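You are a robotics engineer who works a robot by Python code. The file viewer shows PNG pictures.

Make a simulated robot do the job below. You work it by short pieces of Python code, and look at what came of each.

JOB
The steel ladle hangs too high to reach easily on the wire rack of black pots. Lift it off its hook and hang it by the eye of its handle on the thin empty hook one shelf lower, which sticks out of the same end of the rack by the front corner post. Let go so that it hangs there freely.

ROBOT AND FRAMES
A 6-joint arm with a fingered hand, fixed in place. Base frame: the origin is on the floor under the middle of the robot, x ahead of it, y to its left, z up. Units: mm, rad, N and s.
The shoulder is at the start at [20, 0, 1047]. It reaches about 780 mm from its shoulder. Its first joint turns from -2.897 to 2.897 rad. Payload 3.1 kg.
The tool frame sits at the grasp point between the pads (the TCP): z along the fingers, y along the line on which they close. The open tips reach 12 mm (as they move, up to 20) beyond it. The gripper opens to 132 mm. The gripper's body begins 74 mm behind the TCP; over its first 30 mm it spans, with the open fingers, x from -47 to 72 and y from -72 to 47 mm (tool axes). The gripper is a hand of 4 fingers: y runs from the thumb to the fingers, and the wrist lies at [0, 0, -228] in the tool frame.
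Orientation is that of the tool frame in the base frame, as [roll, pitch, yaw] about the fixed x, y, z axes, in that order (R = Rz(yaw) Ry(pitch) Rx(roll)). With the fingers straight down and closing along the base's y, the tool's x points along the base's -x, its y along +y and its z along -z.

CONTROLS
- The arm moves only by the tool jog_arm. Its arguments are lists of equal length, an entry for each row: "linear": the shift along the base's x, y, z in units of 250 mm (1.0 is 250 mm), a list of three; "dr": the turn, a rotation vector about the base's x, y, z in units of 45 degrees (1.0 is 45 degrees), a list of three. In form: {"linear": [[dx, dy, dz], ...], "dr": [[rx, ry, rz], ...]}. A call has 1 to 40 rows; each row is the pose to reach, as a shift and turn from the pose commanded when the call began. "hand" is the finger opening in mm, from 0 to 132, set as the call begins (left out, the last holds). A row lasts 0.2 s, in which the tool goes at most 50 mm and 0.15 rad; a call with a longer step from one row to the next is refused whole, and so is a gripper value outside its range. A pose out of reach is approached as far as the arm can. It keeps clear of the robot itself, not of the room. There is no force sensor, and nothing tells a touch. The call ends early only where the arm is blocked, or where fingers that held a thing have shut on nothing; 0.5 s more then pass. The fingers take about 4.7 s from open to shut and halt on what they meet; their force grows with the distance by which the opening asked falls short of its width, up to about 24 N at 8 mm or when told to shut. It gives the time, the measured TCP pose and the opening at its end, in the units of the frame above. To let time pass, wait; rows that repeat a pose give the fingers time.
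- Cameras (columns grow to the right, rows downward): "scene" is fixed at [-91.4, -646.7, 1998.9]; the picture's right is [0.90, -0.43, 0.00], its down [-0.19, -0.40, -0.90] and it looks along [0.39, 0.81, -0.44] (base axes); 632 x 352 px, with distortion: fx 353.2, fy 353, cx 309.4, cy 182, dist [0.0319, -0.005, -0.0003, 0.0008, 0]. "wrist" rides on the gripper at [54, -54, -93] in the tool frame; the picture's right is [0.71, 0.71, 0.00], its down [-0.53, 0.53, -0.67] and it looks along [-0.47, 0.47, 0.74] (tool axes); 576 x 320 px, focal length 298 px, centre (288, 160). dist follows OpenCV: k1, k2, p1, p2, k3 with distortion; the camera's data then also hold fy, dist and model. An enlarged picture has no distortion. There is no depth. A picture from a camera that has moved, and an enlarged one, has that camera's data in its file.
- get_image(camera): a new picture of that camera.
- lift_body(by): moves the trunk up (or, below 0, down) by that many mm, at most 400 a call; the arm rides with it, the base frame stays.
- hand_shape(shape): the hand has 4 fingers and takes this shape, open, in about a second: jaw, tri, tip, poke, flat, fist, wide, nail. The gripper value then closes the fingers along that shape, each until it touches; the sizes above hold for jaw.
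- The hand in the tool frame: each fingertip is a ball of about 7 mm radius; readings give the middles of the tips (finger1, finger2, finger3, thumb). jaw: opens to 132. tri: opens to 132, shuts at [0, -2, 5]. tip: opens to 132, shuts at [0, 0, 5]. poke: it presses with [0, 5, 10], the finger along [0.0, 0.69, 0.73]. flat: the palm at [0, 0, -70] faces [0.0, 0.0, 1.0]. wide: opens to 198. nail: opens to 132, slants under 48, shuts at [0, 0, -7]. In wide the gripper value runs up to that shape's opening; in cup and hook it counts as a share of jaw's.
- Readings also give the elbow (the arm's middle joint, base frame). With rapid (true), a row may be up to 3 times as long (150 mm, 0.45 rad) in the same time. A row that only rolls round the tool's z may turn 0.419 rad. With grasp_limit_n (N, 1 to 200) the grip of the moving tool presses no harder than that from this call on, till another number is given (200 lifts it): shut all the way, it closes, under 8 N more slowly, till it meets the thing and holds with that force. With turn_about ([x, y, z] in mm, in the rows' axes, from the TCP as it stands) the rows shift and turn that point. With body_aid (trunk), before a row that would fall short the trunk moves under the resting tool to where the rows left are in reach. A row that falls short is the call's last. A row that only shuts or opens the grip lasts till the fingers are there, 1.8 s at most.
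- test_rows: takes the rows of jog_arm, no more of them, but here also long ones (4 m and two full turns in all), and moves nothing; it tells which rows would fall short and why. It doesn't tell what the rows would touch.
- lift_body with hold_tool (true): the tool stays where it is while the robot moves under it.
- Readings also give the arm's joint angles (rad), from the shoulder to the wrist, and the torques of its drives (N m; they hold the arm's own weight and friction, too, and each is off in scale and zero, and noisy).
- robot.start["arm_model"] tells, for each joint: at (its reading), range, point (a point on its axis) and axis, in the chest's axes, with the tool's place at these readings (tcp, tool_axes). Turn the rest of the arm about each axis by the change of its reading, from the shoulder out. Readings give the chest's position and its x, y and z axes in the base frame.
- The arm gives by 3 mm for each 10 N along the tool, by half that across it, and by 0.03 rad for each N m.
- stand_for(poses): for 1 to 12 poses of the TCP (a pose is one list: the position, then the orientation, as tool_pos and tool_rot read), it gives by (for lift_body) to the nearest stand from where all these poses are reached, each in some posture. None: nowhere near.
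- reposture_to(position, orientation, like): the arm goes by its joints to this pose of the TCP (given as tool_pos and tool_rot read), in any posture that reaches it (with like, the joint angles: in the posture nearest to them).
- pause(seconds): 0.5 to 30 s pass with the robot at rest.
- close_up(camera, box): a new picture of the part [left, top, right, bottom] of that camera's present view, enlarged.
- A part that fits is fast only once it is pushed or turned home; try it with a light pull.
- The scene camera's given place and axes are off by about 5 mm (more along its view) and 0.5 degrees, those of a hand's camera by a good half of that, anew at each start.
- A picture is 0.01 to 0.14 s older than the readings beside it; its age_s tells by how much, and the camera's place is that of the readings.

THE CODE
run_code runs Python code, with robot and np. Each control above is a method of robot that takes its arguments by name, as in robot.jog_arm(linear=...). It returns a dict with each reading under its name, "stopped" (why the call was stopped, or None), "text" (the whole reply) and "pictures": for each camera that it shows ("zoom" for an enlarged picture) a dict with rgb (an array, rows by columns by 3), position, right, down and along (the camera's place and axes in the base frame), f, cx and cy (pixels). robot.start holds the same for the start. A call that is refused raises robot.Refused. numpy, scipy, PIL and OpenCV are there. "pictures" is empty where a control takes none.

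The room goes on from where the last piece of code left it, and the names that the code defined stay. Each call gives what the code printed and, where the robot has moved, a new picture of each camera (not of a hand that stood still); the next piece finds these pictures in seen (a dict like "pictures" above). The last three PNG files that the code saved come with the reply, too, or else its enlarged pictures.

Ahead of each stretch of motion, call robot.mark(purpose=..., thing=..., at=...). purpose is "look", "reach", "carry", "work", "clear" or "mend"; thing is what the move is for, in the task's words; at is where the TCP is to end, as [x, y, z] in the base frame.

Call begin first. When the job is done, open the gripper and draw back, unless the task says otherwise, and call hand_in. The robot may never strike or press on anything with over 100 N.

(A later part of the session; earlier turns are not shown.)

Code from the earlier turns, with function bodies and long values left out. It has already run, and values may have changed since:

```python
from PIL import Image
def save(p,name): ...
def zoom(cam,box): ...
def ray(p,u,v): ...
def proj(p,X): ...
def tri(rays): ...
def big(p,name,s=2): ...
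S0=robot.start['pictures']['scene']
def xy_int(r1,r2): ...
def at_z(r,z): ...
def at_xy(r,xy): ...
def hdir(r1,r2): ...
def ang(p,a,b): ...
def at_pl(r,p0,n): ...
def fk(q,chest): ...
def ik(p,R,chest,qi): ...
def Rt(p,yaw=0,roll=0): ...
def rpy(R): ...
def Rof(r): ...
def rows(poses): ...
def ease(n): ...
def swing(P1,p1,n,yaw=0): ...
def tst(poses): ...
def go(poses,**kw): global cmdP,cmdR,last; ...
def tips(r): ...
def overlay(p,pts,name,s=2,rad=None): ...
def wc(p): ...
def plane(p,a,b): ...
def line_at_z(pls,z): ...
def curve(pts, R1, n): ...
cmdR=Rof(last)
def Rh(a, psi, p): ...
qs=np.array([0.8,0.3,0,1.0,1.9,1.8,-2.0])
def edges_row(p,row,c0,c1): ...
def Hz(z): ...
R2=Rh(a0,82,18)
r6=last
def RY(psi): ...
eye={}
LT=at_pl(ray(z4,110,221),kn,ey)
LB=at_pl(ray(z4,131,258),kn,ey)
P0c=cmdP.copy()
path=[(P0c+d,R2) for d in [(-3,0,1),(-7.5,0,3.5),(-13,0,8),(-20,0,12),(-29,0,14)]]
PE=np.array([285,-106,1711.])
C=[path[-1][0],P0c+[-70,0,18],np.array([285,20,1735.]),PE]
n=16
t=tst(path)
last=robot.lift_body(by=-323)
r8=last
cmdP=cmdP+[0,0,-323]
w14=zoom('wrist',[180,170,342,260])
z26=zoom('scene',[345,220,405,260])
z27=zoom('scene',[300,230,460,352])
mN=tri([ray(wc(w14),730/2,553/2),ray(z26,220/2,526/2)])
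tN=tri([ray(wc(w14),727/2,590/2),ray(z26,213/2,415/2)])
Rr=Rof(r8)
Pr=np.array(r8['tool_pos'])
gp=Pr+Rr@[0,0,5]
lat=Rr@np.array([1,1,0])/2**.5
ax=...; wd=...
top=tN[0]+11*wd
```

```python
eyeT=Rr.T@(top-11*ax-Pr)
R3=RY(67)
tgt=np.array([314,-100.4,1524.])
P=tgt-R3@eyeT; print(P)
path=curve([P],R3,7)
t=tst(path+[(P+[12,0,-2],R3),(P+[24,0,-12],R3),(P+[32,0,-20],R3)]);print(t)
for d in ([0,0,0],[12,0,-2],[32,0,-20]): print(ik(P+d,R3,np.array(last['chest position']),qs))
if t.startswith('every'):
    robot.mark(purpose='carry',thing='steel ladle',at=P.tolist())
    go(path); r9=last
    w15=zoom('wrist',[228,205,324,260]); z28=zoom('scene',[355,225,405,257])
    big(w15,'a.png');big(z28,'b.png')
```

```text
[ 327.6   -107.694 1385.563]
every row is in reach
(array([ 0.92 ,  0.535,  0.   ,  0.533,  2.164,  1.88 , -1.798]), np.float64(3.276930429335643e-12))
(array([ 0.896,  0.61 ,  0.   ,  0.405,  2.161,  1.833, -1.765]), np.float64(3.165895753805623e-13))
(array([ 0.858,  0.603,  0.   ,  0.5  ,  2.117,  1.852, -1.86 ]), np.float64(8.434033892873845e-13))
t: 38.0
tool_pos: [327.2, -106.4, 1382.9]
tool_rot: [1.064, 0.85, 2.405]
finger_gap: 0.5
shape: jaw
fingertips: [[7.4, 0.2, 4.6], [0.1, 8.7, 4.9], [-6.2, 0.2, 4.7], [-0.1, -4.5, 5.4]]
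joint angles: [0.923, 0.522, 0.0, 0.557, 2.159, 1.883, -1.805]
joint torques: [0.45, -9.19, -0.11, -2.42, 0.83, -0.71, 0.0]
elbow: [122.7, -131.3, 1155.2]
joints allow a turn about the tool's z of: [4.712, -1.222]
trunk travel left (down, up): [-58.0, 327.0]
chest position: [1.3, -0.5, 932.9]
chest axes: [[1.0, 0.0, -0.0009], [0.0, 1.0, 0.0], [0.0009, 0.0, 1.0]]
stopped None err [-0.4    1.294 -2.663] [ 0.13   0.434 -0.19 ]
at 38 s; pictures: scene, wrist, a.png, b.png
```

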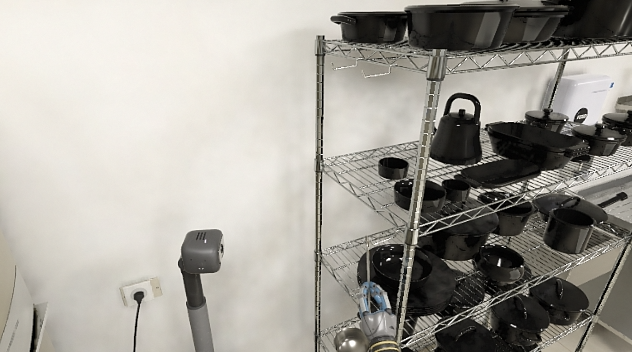

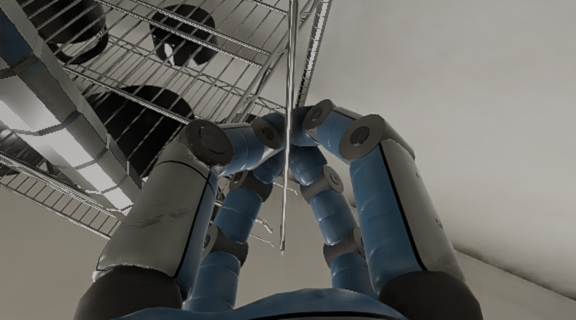

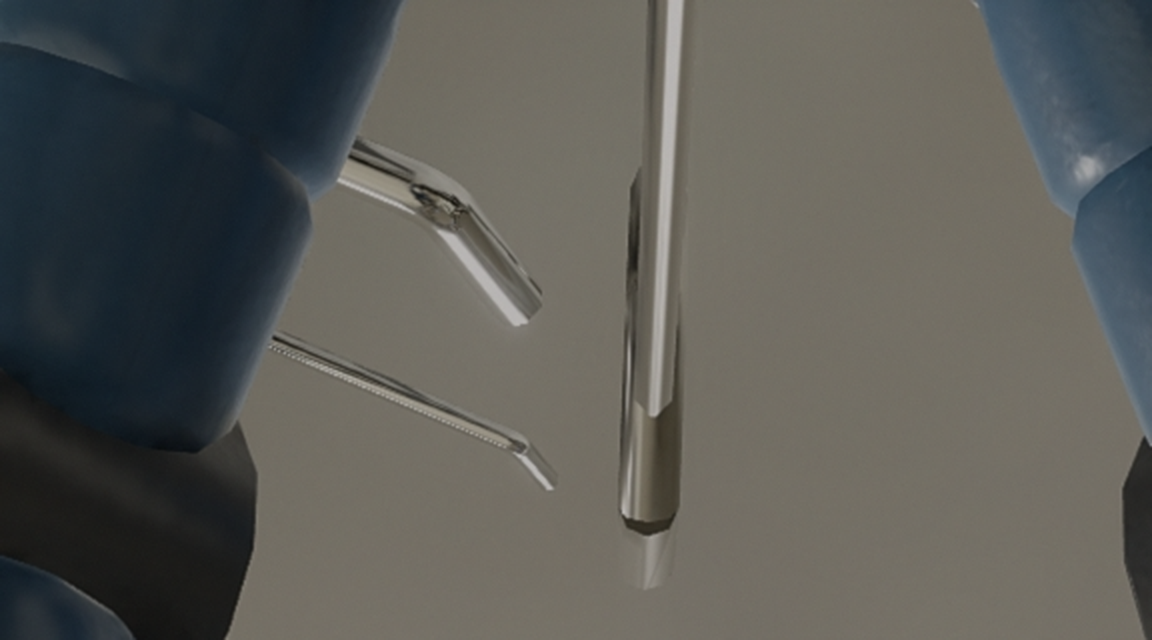

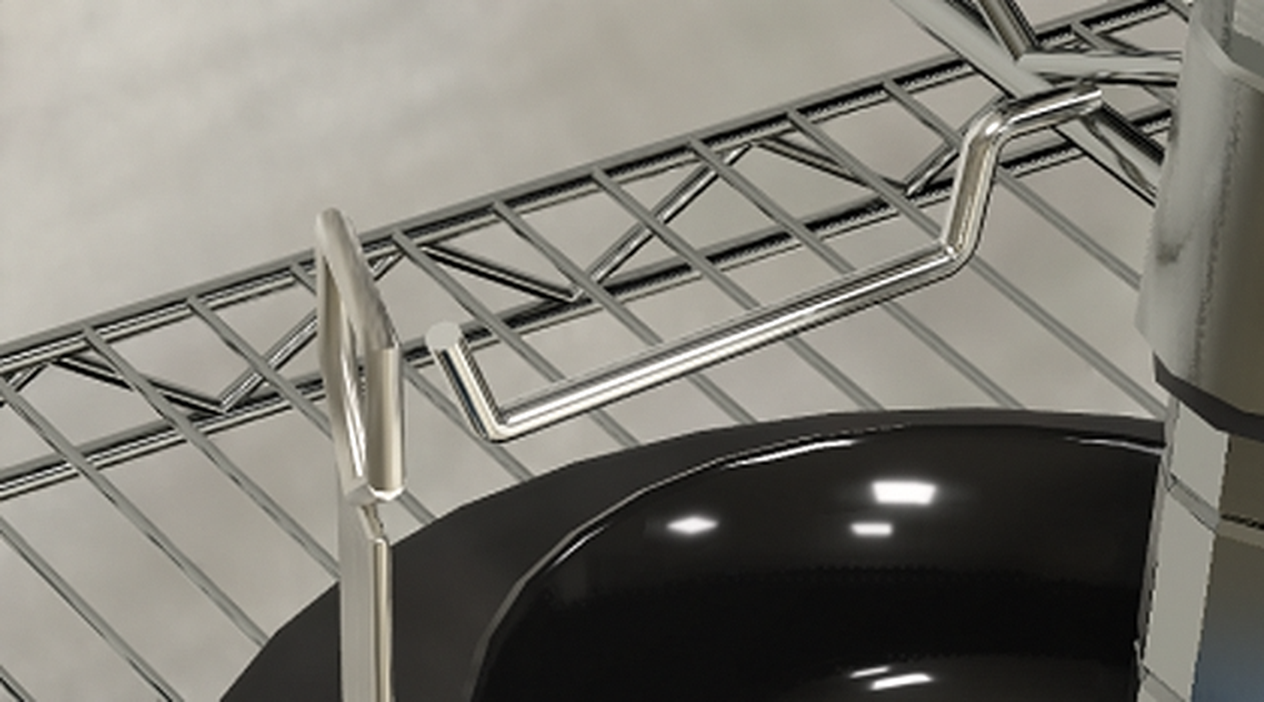

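```python
def T2(w,a,z,b):
    X,e=tri([ray(wc(w),a[0]/2,a[1]/2),ray(z,b[0]/2,b[1]/2)]); print(X,e); return X
LT=T2(w15,(528,311),z28,(442,334)); LB=T2(w15,(446,204),z28,(497,426))
tN=T2(w15,(647,568),z28,(381,343)); mN=T2(w15,(650,506),z28,(386,478)); mF=T2(w15,(655,185),z28,(342,365))
ax=(tN-mN)/np.linalg.norm(tN-mN); top=tN+(mF-mN)/2; print('top',top,'width',np.linalg.norm(mF-mN),'centre',top-11*ax, 'pred',np.array(r9['tool_pos'])+Rof(r9)@eyeT)
```

```text
[ 324.561  -99.966 1522.86 ] [1.63, 1.63]
[ 332.269  -99.944 1508.764] [2.09, 2.09]
[ 309.619 -110.232 1532.828] [1.24, 1.24]
[ 311.42  -110.542 1515.588] [1.33, 1.33]
[ 319.477  -90.564 1514.365] [1.32, 1.32]
top [ 313.648 -100.243 1532.216] width 21.57621242022481 centre [ 314.79  -100.44  1521.278] pred [ 314.672  -99.376 1521.452]
at 38 s; pictures: none, as the robot has not moved
```

```python
P0c=cmdP.copy()
ds=[(2.5,0.1,0.5),(6.5,0.3,1),(11,0.5,0.3),(15,0.6,-3.5),(19,0.7,-8.5),(24,0.8,-12),(28,0.9,-14),(30,0.9,-16),(30.5,0.9,-18)]
path=[(P0c+d,R3) for d in ds]
t=tst(path);print(t)
if t.startswith('every'):
    robot.mark(purpose='carry',thing='steel ladle',at=path[-1][0].tolist())
    go(path); r10=last
    w16=zoom('wrist',[238,205,334,260]); z29=zoom('scene',[355,225,405,257]); z30=zoom('scene',[310,230,460,352])
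    big(w16,'a.png');big(z29,'b.png');save(z30,'c.png')
```

```text
every row is in reach
t: 40.2
tool_pos: [357.3, -104.9, 1365.8]
tool_rot: [1.064, 0.855, 2.406]
finger_gap: 0.9
shape: jaw
fingertips: [[7.4, 0.2, 4.6], [0.1, 8.7, 4.9], [-6.2, 0.2, 4.7], [-0.1, -4.5, 5.4]]
joint angles: [0.862, 0.581, 0.0, 0.532, 2.114, 1.857, -1.866]
joint torques: [0.24, -9.16, -0.16, -3.12, 0.77, -0.7, 0.08]
elbow: [134.8, -137.0, 1144.3]
joints allow a turn about the tool's z of: [4.887, -1.047]
trunk travel left (down, up): [-58.0, 327.0]
chest position: [1.3, -0.5, 932.9]
chest axes: [[1.0, 0.0, -0.0009], [0.0, 1.0, 0.0], [0.0009, 0.0, 1.0]]
stopped None err [-0.8    1.894 -1.763] [-0.062  0.221 -0.134]
at 40 s; pictures: scene, wrist, a.png, b.png, c.png
```

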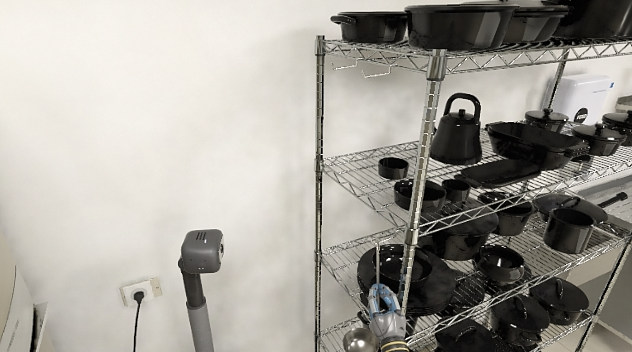

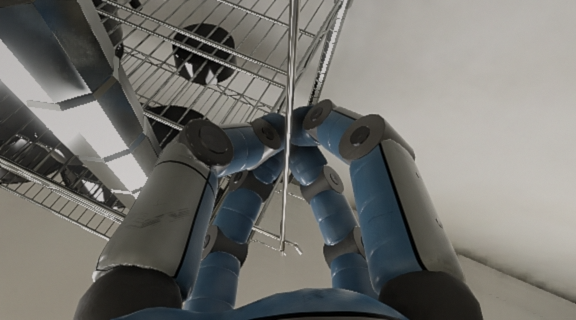

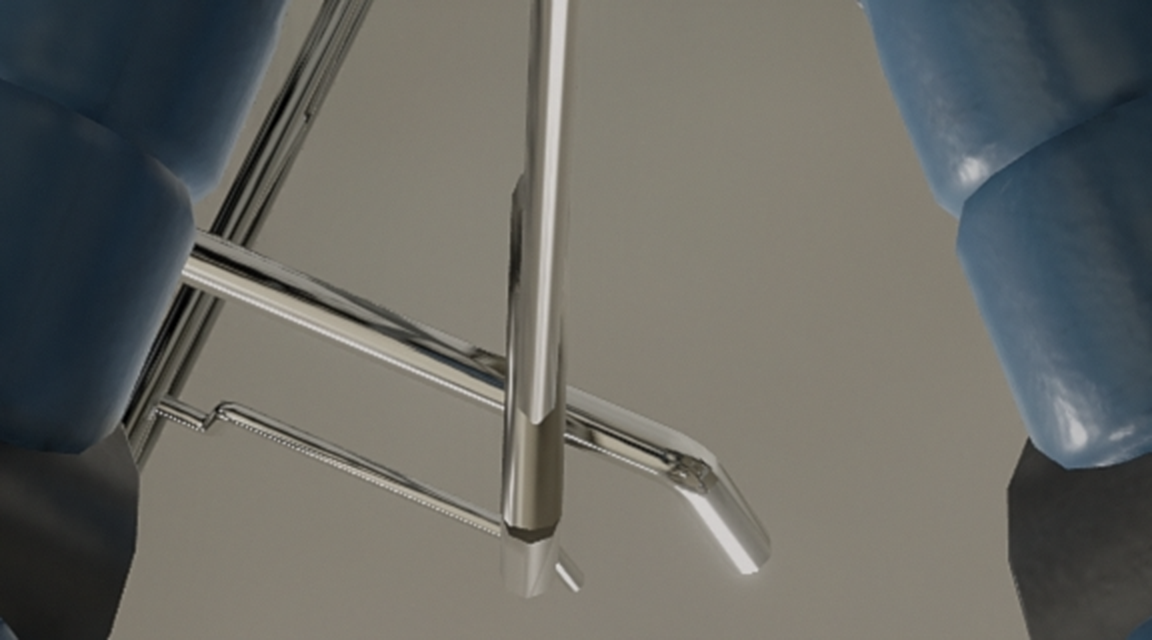

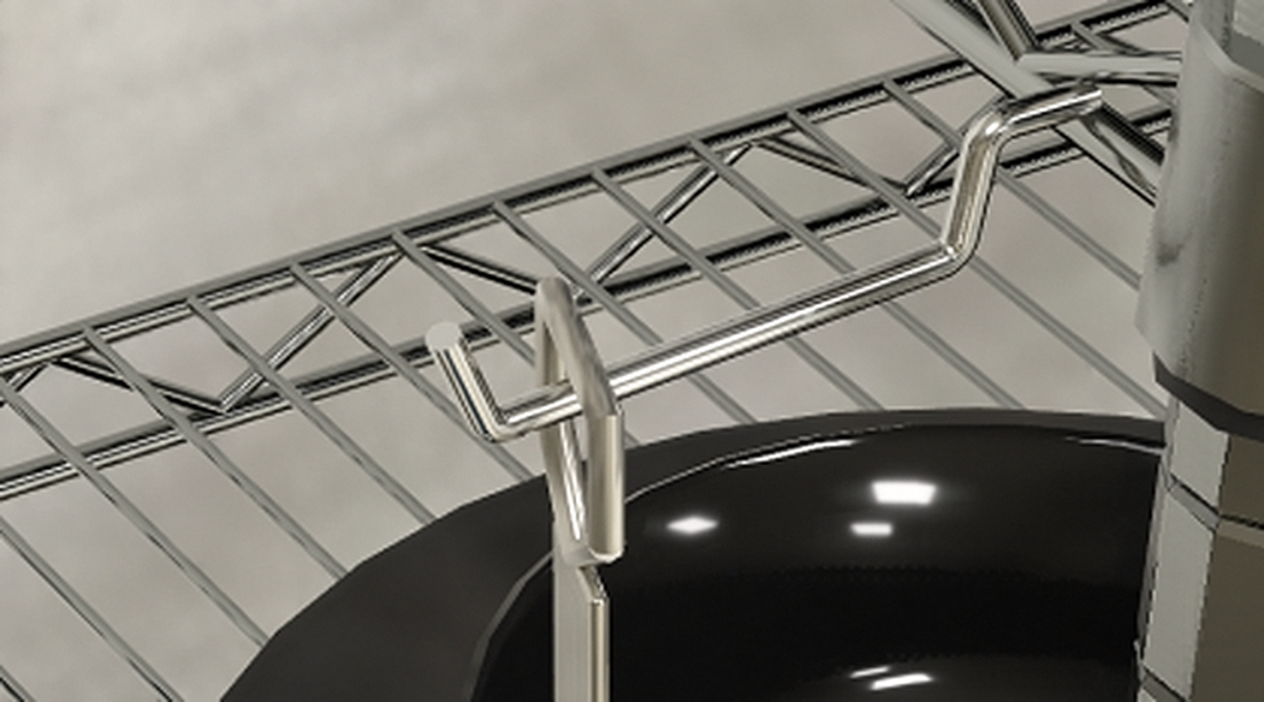

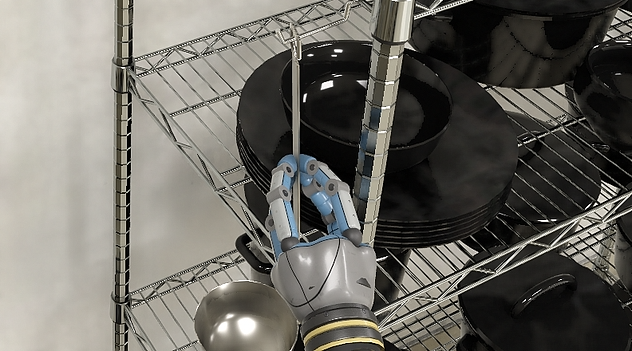

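```python
robot.mark(purpose='clear',thing='steel ladle',at=cmdP.tolist())
go([(cmdP.copy(),cmdR)],hand=42)
if last['stopped']: cmdP=np.array(last['tool_pos'],float);cmdR=Rof(last)
PB=np.array([245,-185,1340.])
back=curve([cmdP-62*R3[:,2],PB],RY(35),12)
print(tst(back))
for p,R in back: print(p.round(0),ik(p,R,np.array(last['chest position']),qs))
z29=zoom('scene',[355,225,405,257]); z30=zoom('scene',[310,230,460,352])
```

```text
t: 41.6
tool_pos: [357.3, -105.0, 1366.0]
tool_rot: [1.066, 0.851, 2.405]
finger_gap: 40.5
shape: jaw
fingertips: [[27.7, -0.3, 5.1], [0.8, 27.6, 5.7], [-28.3, -0.2, 5.5], [0.3, -27.7, 5.8]]
joint angles: [0.862, 0.581, 0.0, 0.532, 2.114, 1.857, -1.864]
joint torques: [0.16, -8.87, -0.12, -2.74, 0.61, -0.49, 0.02]
elbow: [134.8, -137.0, 1144.3]
joints allow a turn about the tool's z of: [4.887, -1.047]
trunk travel left (down, up): [-58.0, 327.0]
chest position: [1.3, -0.5, 932.9]
chest axes: [[1.0, 0.0, -0.0009], [0.0, 1.0, 0.0], [0.0009, 0.0, 1.0]]
stopped None err [-0.8    1.794 -1.563] [ 0.036  0.442 -0.277]
every row is in reach
[ 357. -111. 1366.] (array([ 0.874,  0.569,  0.   ,  0.558,  2.108,  1.862, -1.884]), np.float64(2.5468597261863234e-13))
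[ 354. -117. 1364.] (array([ 0.899,  0.527,  0.   ,  0.641,  2.092,  1.875, -1.925]), np.float64(2.245135996949276e-12))
[ 349. -126. 1361.] (array([ 0.933,  0.478,  0.   ,  0.736,  2.073,  1.888, -1.973]), np.float64(3.3046628438241765e-13))
[ 342. -135. 1357.] (array([ 0.976,  0.425,  0.   ,  0.836,  2.054,  1.9  , -2.022]), np.float64(9.686595511535302e-14))
[ 332. -145. 1354.] (array([ 1.026,  0.369,  0.   ,  0.936,  2.035,  1.911, -2.069]), np.float64(2.8382474198401427e-12))
[ 320. -154. 1351.] (array([ 1.082,  0.312,  0.   ,  1.033,  2.019,  1.923, -2.111]), np.float64(1.1274296556681889e-13))
[ 306. -163. 1348.] (array([ 1.143,  0.258,  0.   ,  1.122,  2.007,  1.935, -2.145]), np.float64(9.963682387786073e-14))
[ 291. -170. 1345.] (array([ 1.206,  0.208,  0.   ,  1.201,  1.998,  1.949, -2.172]), np.float64(9.279523284851702e-14))
[ 276. -176. 1343.] (array([ 1.268,  0.164,  0.   ,  1.266,  1.992,  1.965, -2.19 ]), np.float64(9.536867517101284e-12))
[ 263. -180. 1342.] (array([ 1.325,  0.129,  0.   ,  1.316,  1.989,  1.981, -2.201]), np.float64(1.3288686163136237e-13))
[ 252. -183. 1341.] (array([ 1.37 ,  0.105,  0.   ,  1.351,  1.988,  1.994, -2.206]), np.float64(2.4633575599270055e-13))
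[ 245. -185. 1340.] (array([ 1.397,  0.091,  0.   ,  1.37 ,  1.988,  2.003, -2.208]), np.float64(1.3813255465817553e-13))
at 42 s; pictures: scene, wrist, 130_zoom.png, 131_zoom.png
```

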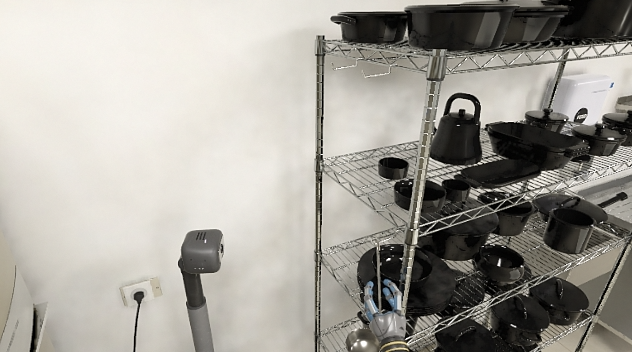

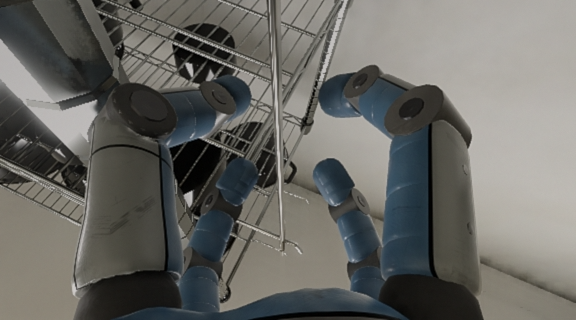

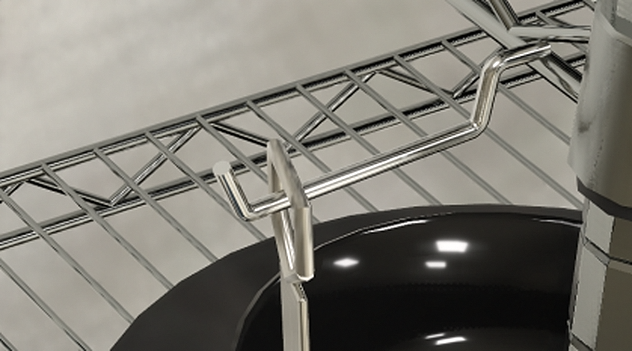

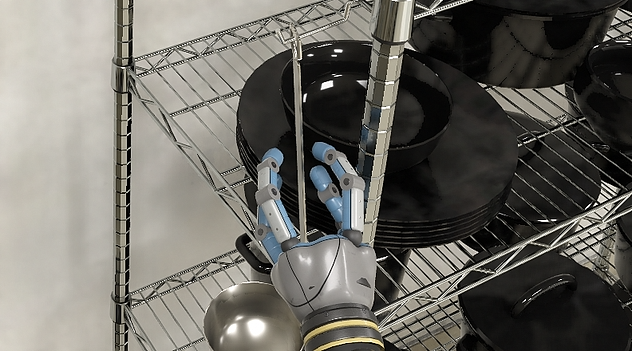

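```python
PB=np.array([250,-185,1342.])
back=curve([cmdP-62*R3[:,2],PB],RY(33),12)
t=tst(back);print(t)
if t.startswith('every'):
    robot.mark(purpose='clear',thing='steel ladle',at=PB.tolist())
    go(back)
z29=zoom('scene',[355,225,405,257]); z30=zoom('scene',[310,230,460,352])
```

```text
every row is in reach
t: 46.8
tool_pos: [249.3, -183.9, 1340.0]
tool_rot: [1.053, 0.854, 1.81]
finger_gap: 40.5
shape: jaw
fingertips: [[27.7, -0.3, 5.1], [0.8, 27.6, 5.7], [-28.3, -0.2, 5.5], [0.3, -27.7, 5.8]]
joint angles: [1.393, 0.066, 0.0, 1.398, 1.981, 1.967, -2.227]
joint torques: [0.46, -5.02, -0.18, -3.65, 0.76, -0.14, 0.05]
elbow: [26.6, -50.3, 1203.3]
joints allow a turn about the tool's z of: [5.236, -0.698]
trunk travel left (down, up): [-58.0, 327.0]
chest position: [0.8, -0.4, 932.9]
chest axes: [[1.0, 0.0, -0.0003], [0.0, 1.0, -0.0001], [0.0003, 0.0001, 1.0]]
stopped None err [-0.7  1.1 -2. ] [ 0.226 -0.17   0.194]
at 47 s; pictures: scene, wrist, 135_zoom.png, 136_zoom.png
```

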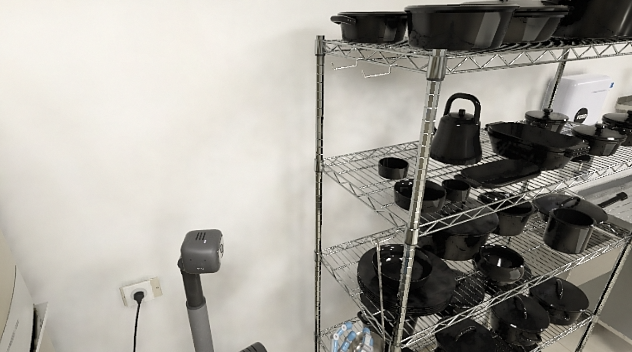

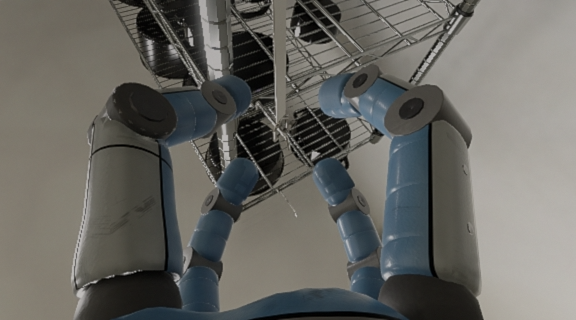

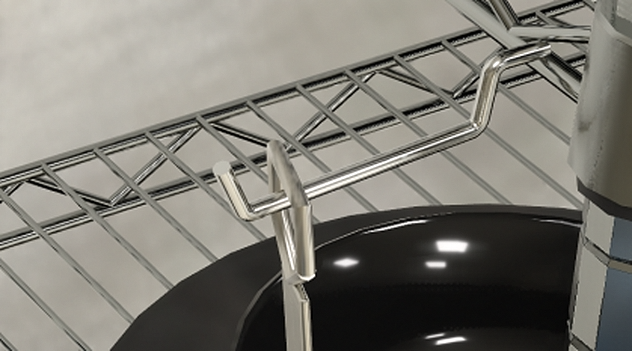

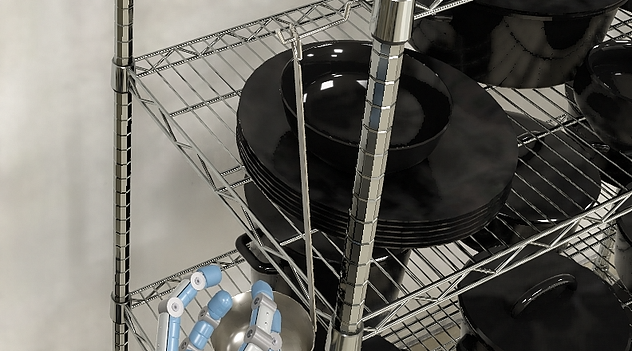

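```python
robot.pause(seconds=10)
ims=[]
for i in range(4):
    ims.append(zoom('scene',[350,232,410,352]))
    if i<3: robot.pause(seconds=0.8)
Image.fromarray(np.hstack([np.asarray(z['rgb'])[:,220:420] for z in ims]).astype(np.uint8)).resize((1400,614)).save('a.png')
w17=zoom('wrist',[235,95,331,155]); save(w17,'b.png')
Sn=robot.get_image(camera='scene')['pictures']['scene']
Image.fromarray(np.vstack([S0['rgb'],Sn['rgb']]).astype(np.uint8)).save('c.png')
```

```text
at 59 s; pictures: scene, wrist, a.png, b.png, c.png
```

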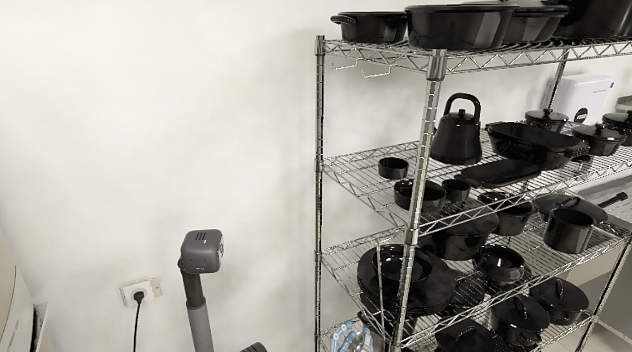

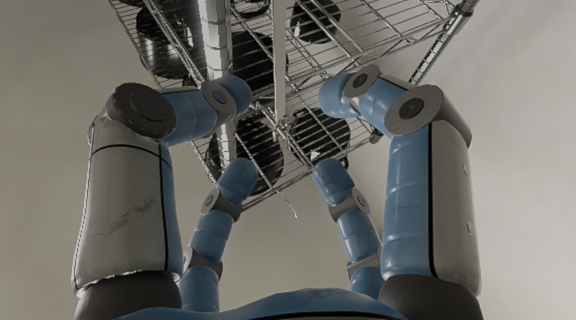

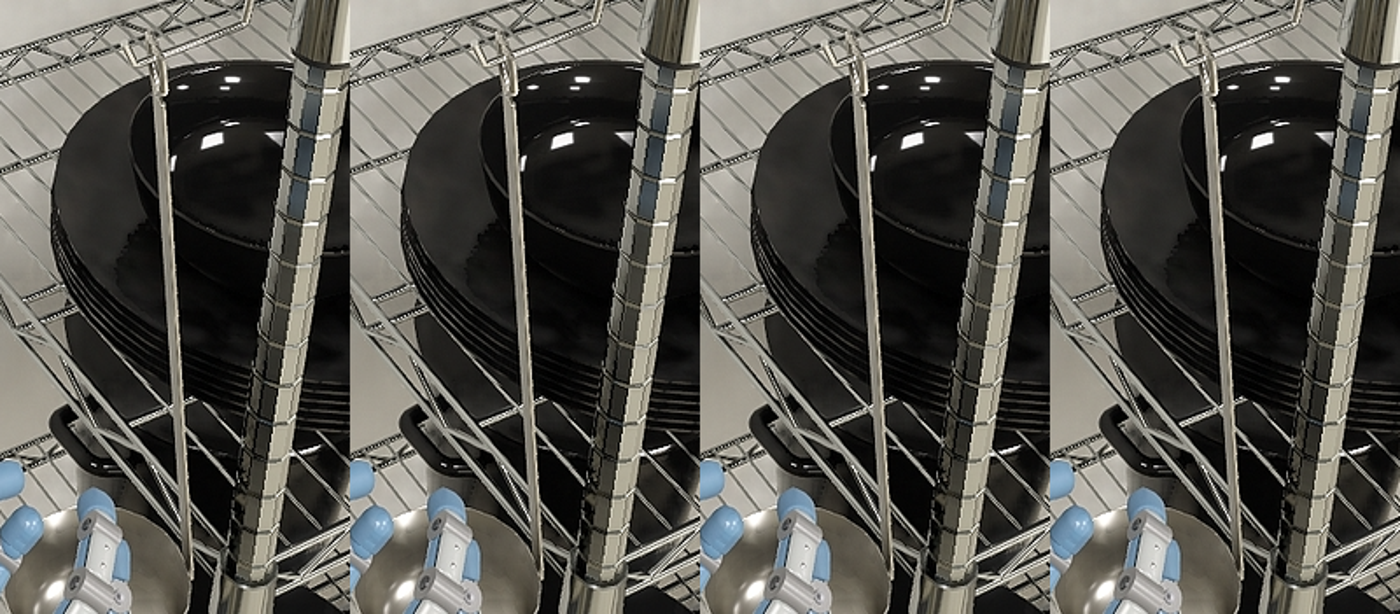

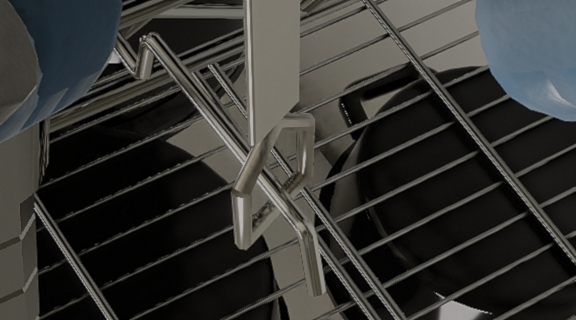

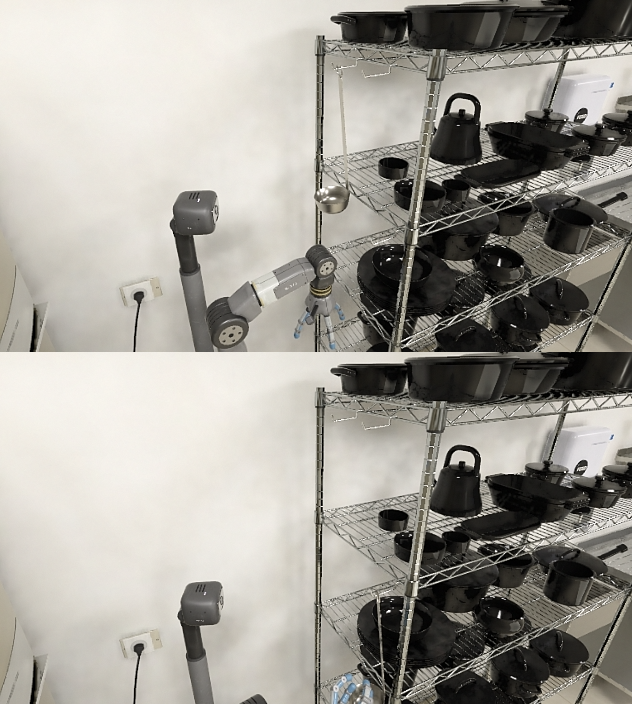

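```python
Wn=robot.get_image(camera='wrist')['pictures']['wrist']
k=200/1400*4
pl=[plane(wc(Wn),(278.5,0),(280.3,113)),plane(ims[0],(220+161*k,110*k),(220+186*k,540*k))]
for z in (1480,1366,1260,1200,1178):
    X=line_at_z(pl,z); print(X,'to post axis',np.linalg.norm(X[:2]-[409,-137]))
```

```text
[ 353.379  -96.006 1480.   ] to post axis 69.09585975161714
[ 365.807 -104.325 1366.   ] to post axis 54.159574905542485
[ 377.364 -112.06  1260.   ] to post axis 40.28449192693284
[ 383.906 -116.438 1200.   ] to post axis 32.44253539173332
[ 386.304 -118.044 1178.   ] to post axis 29.571086483774838
at 59 s; pictures: none, as the robot has not moved
```

Request:
hand_in()

```text
Handed in.
```

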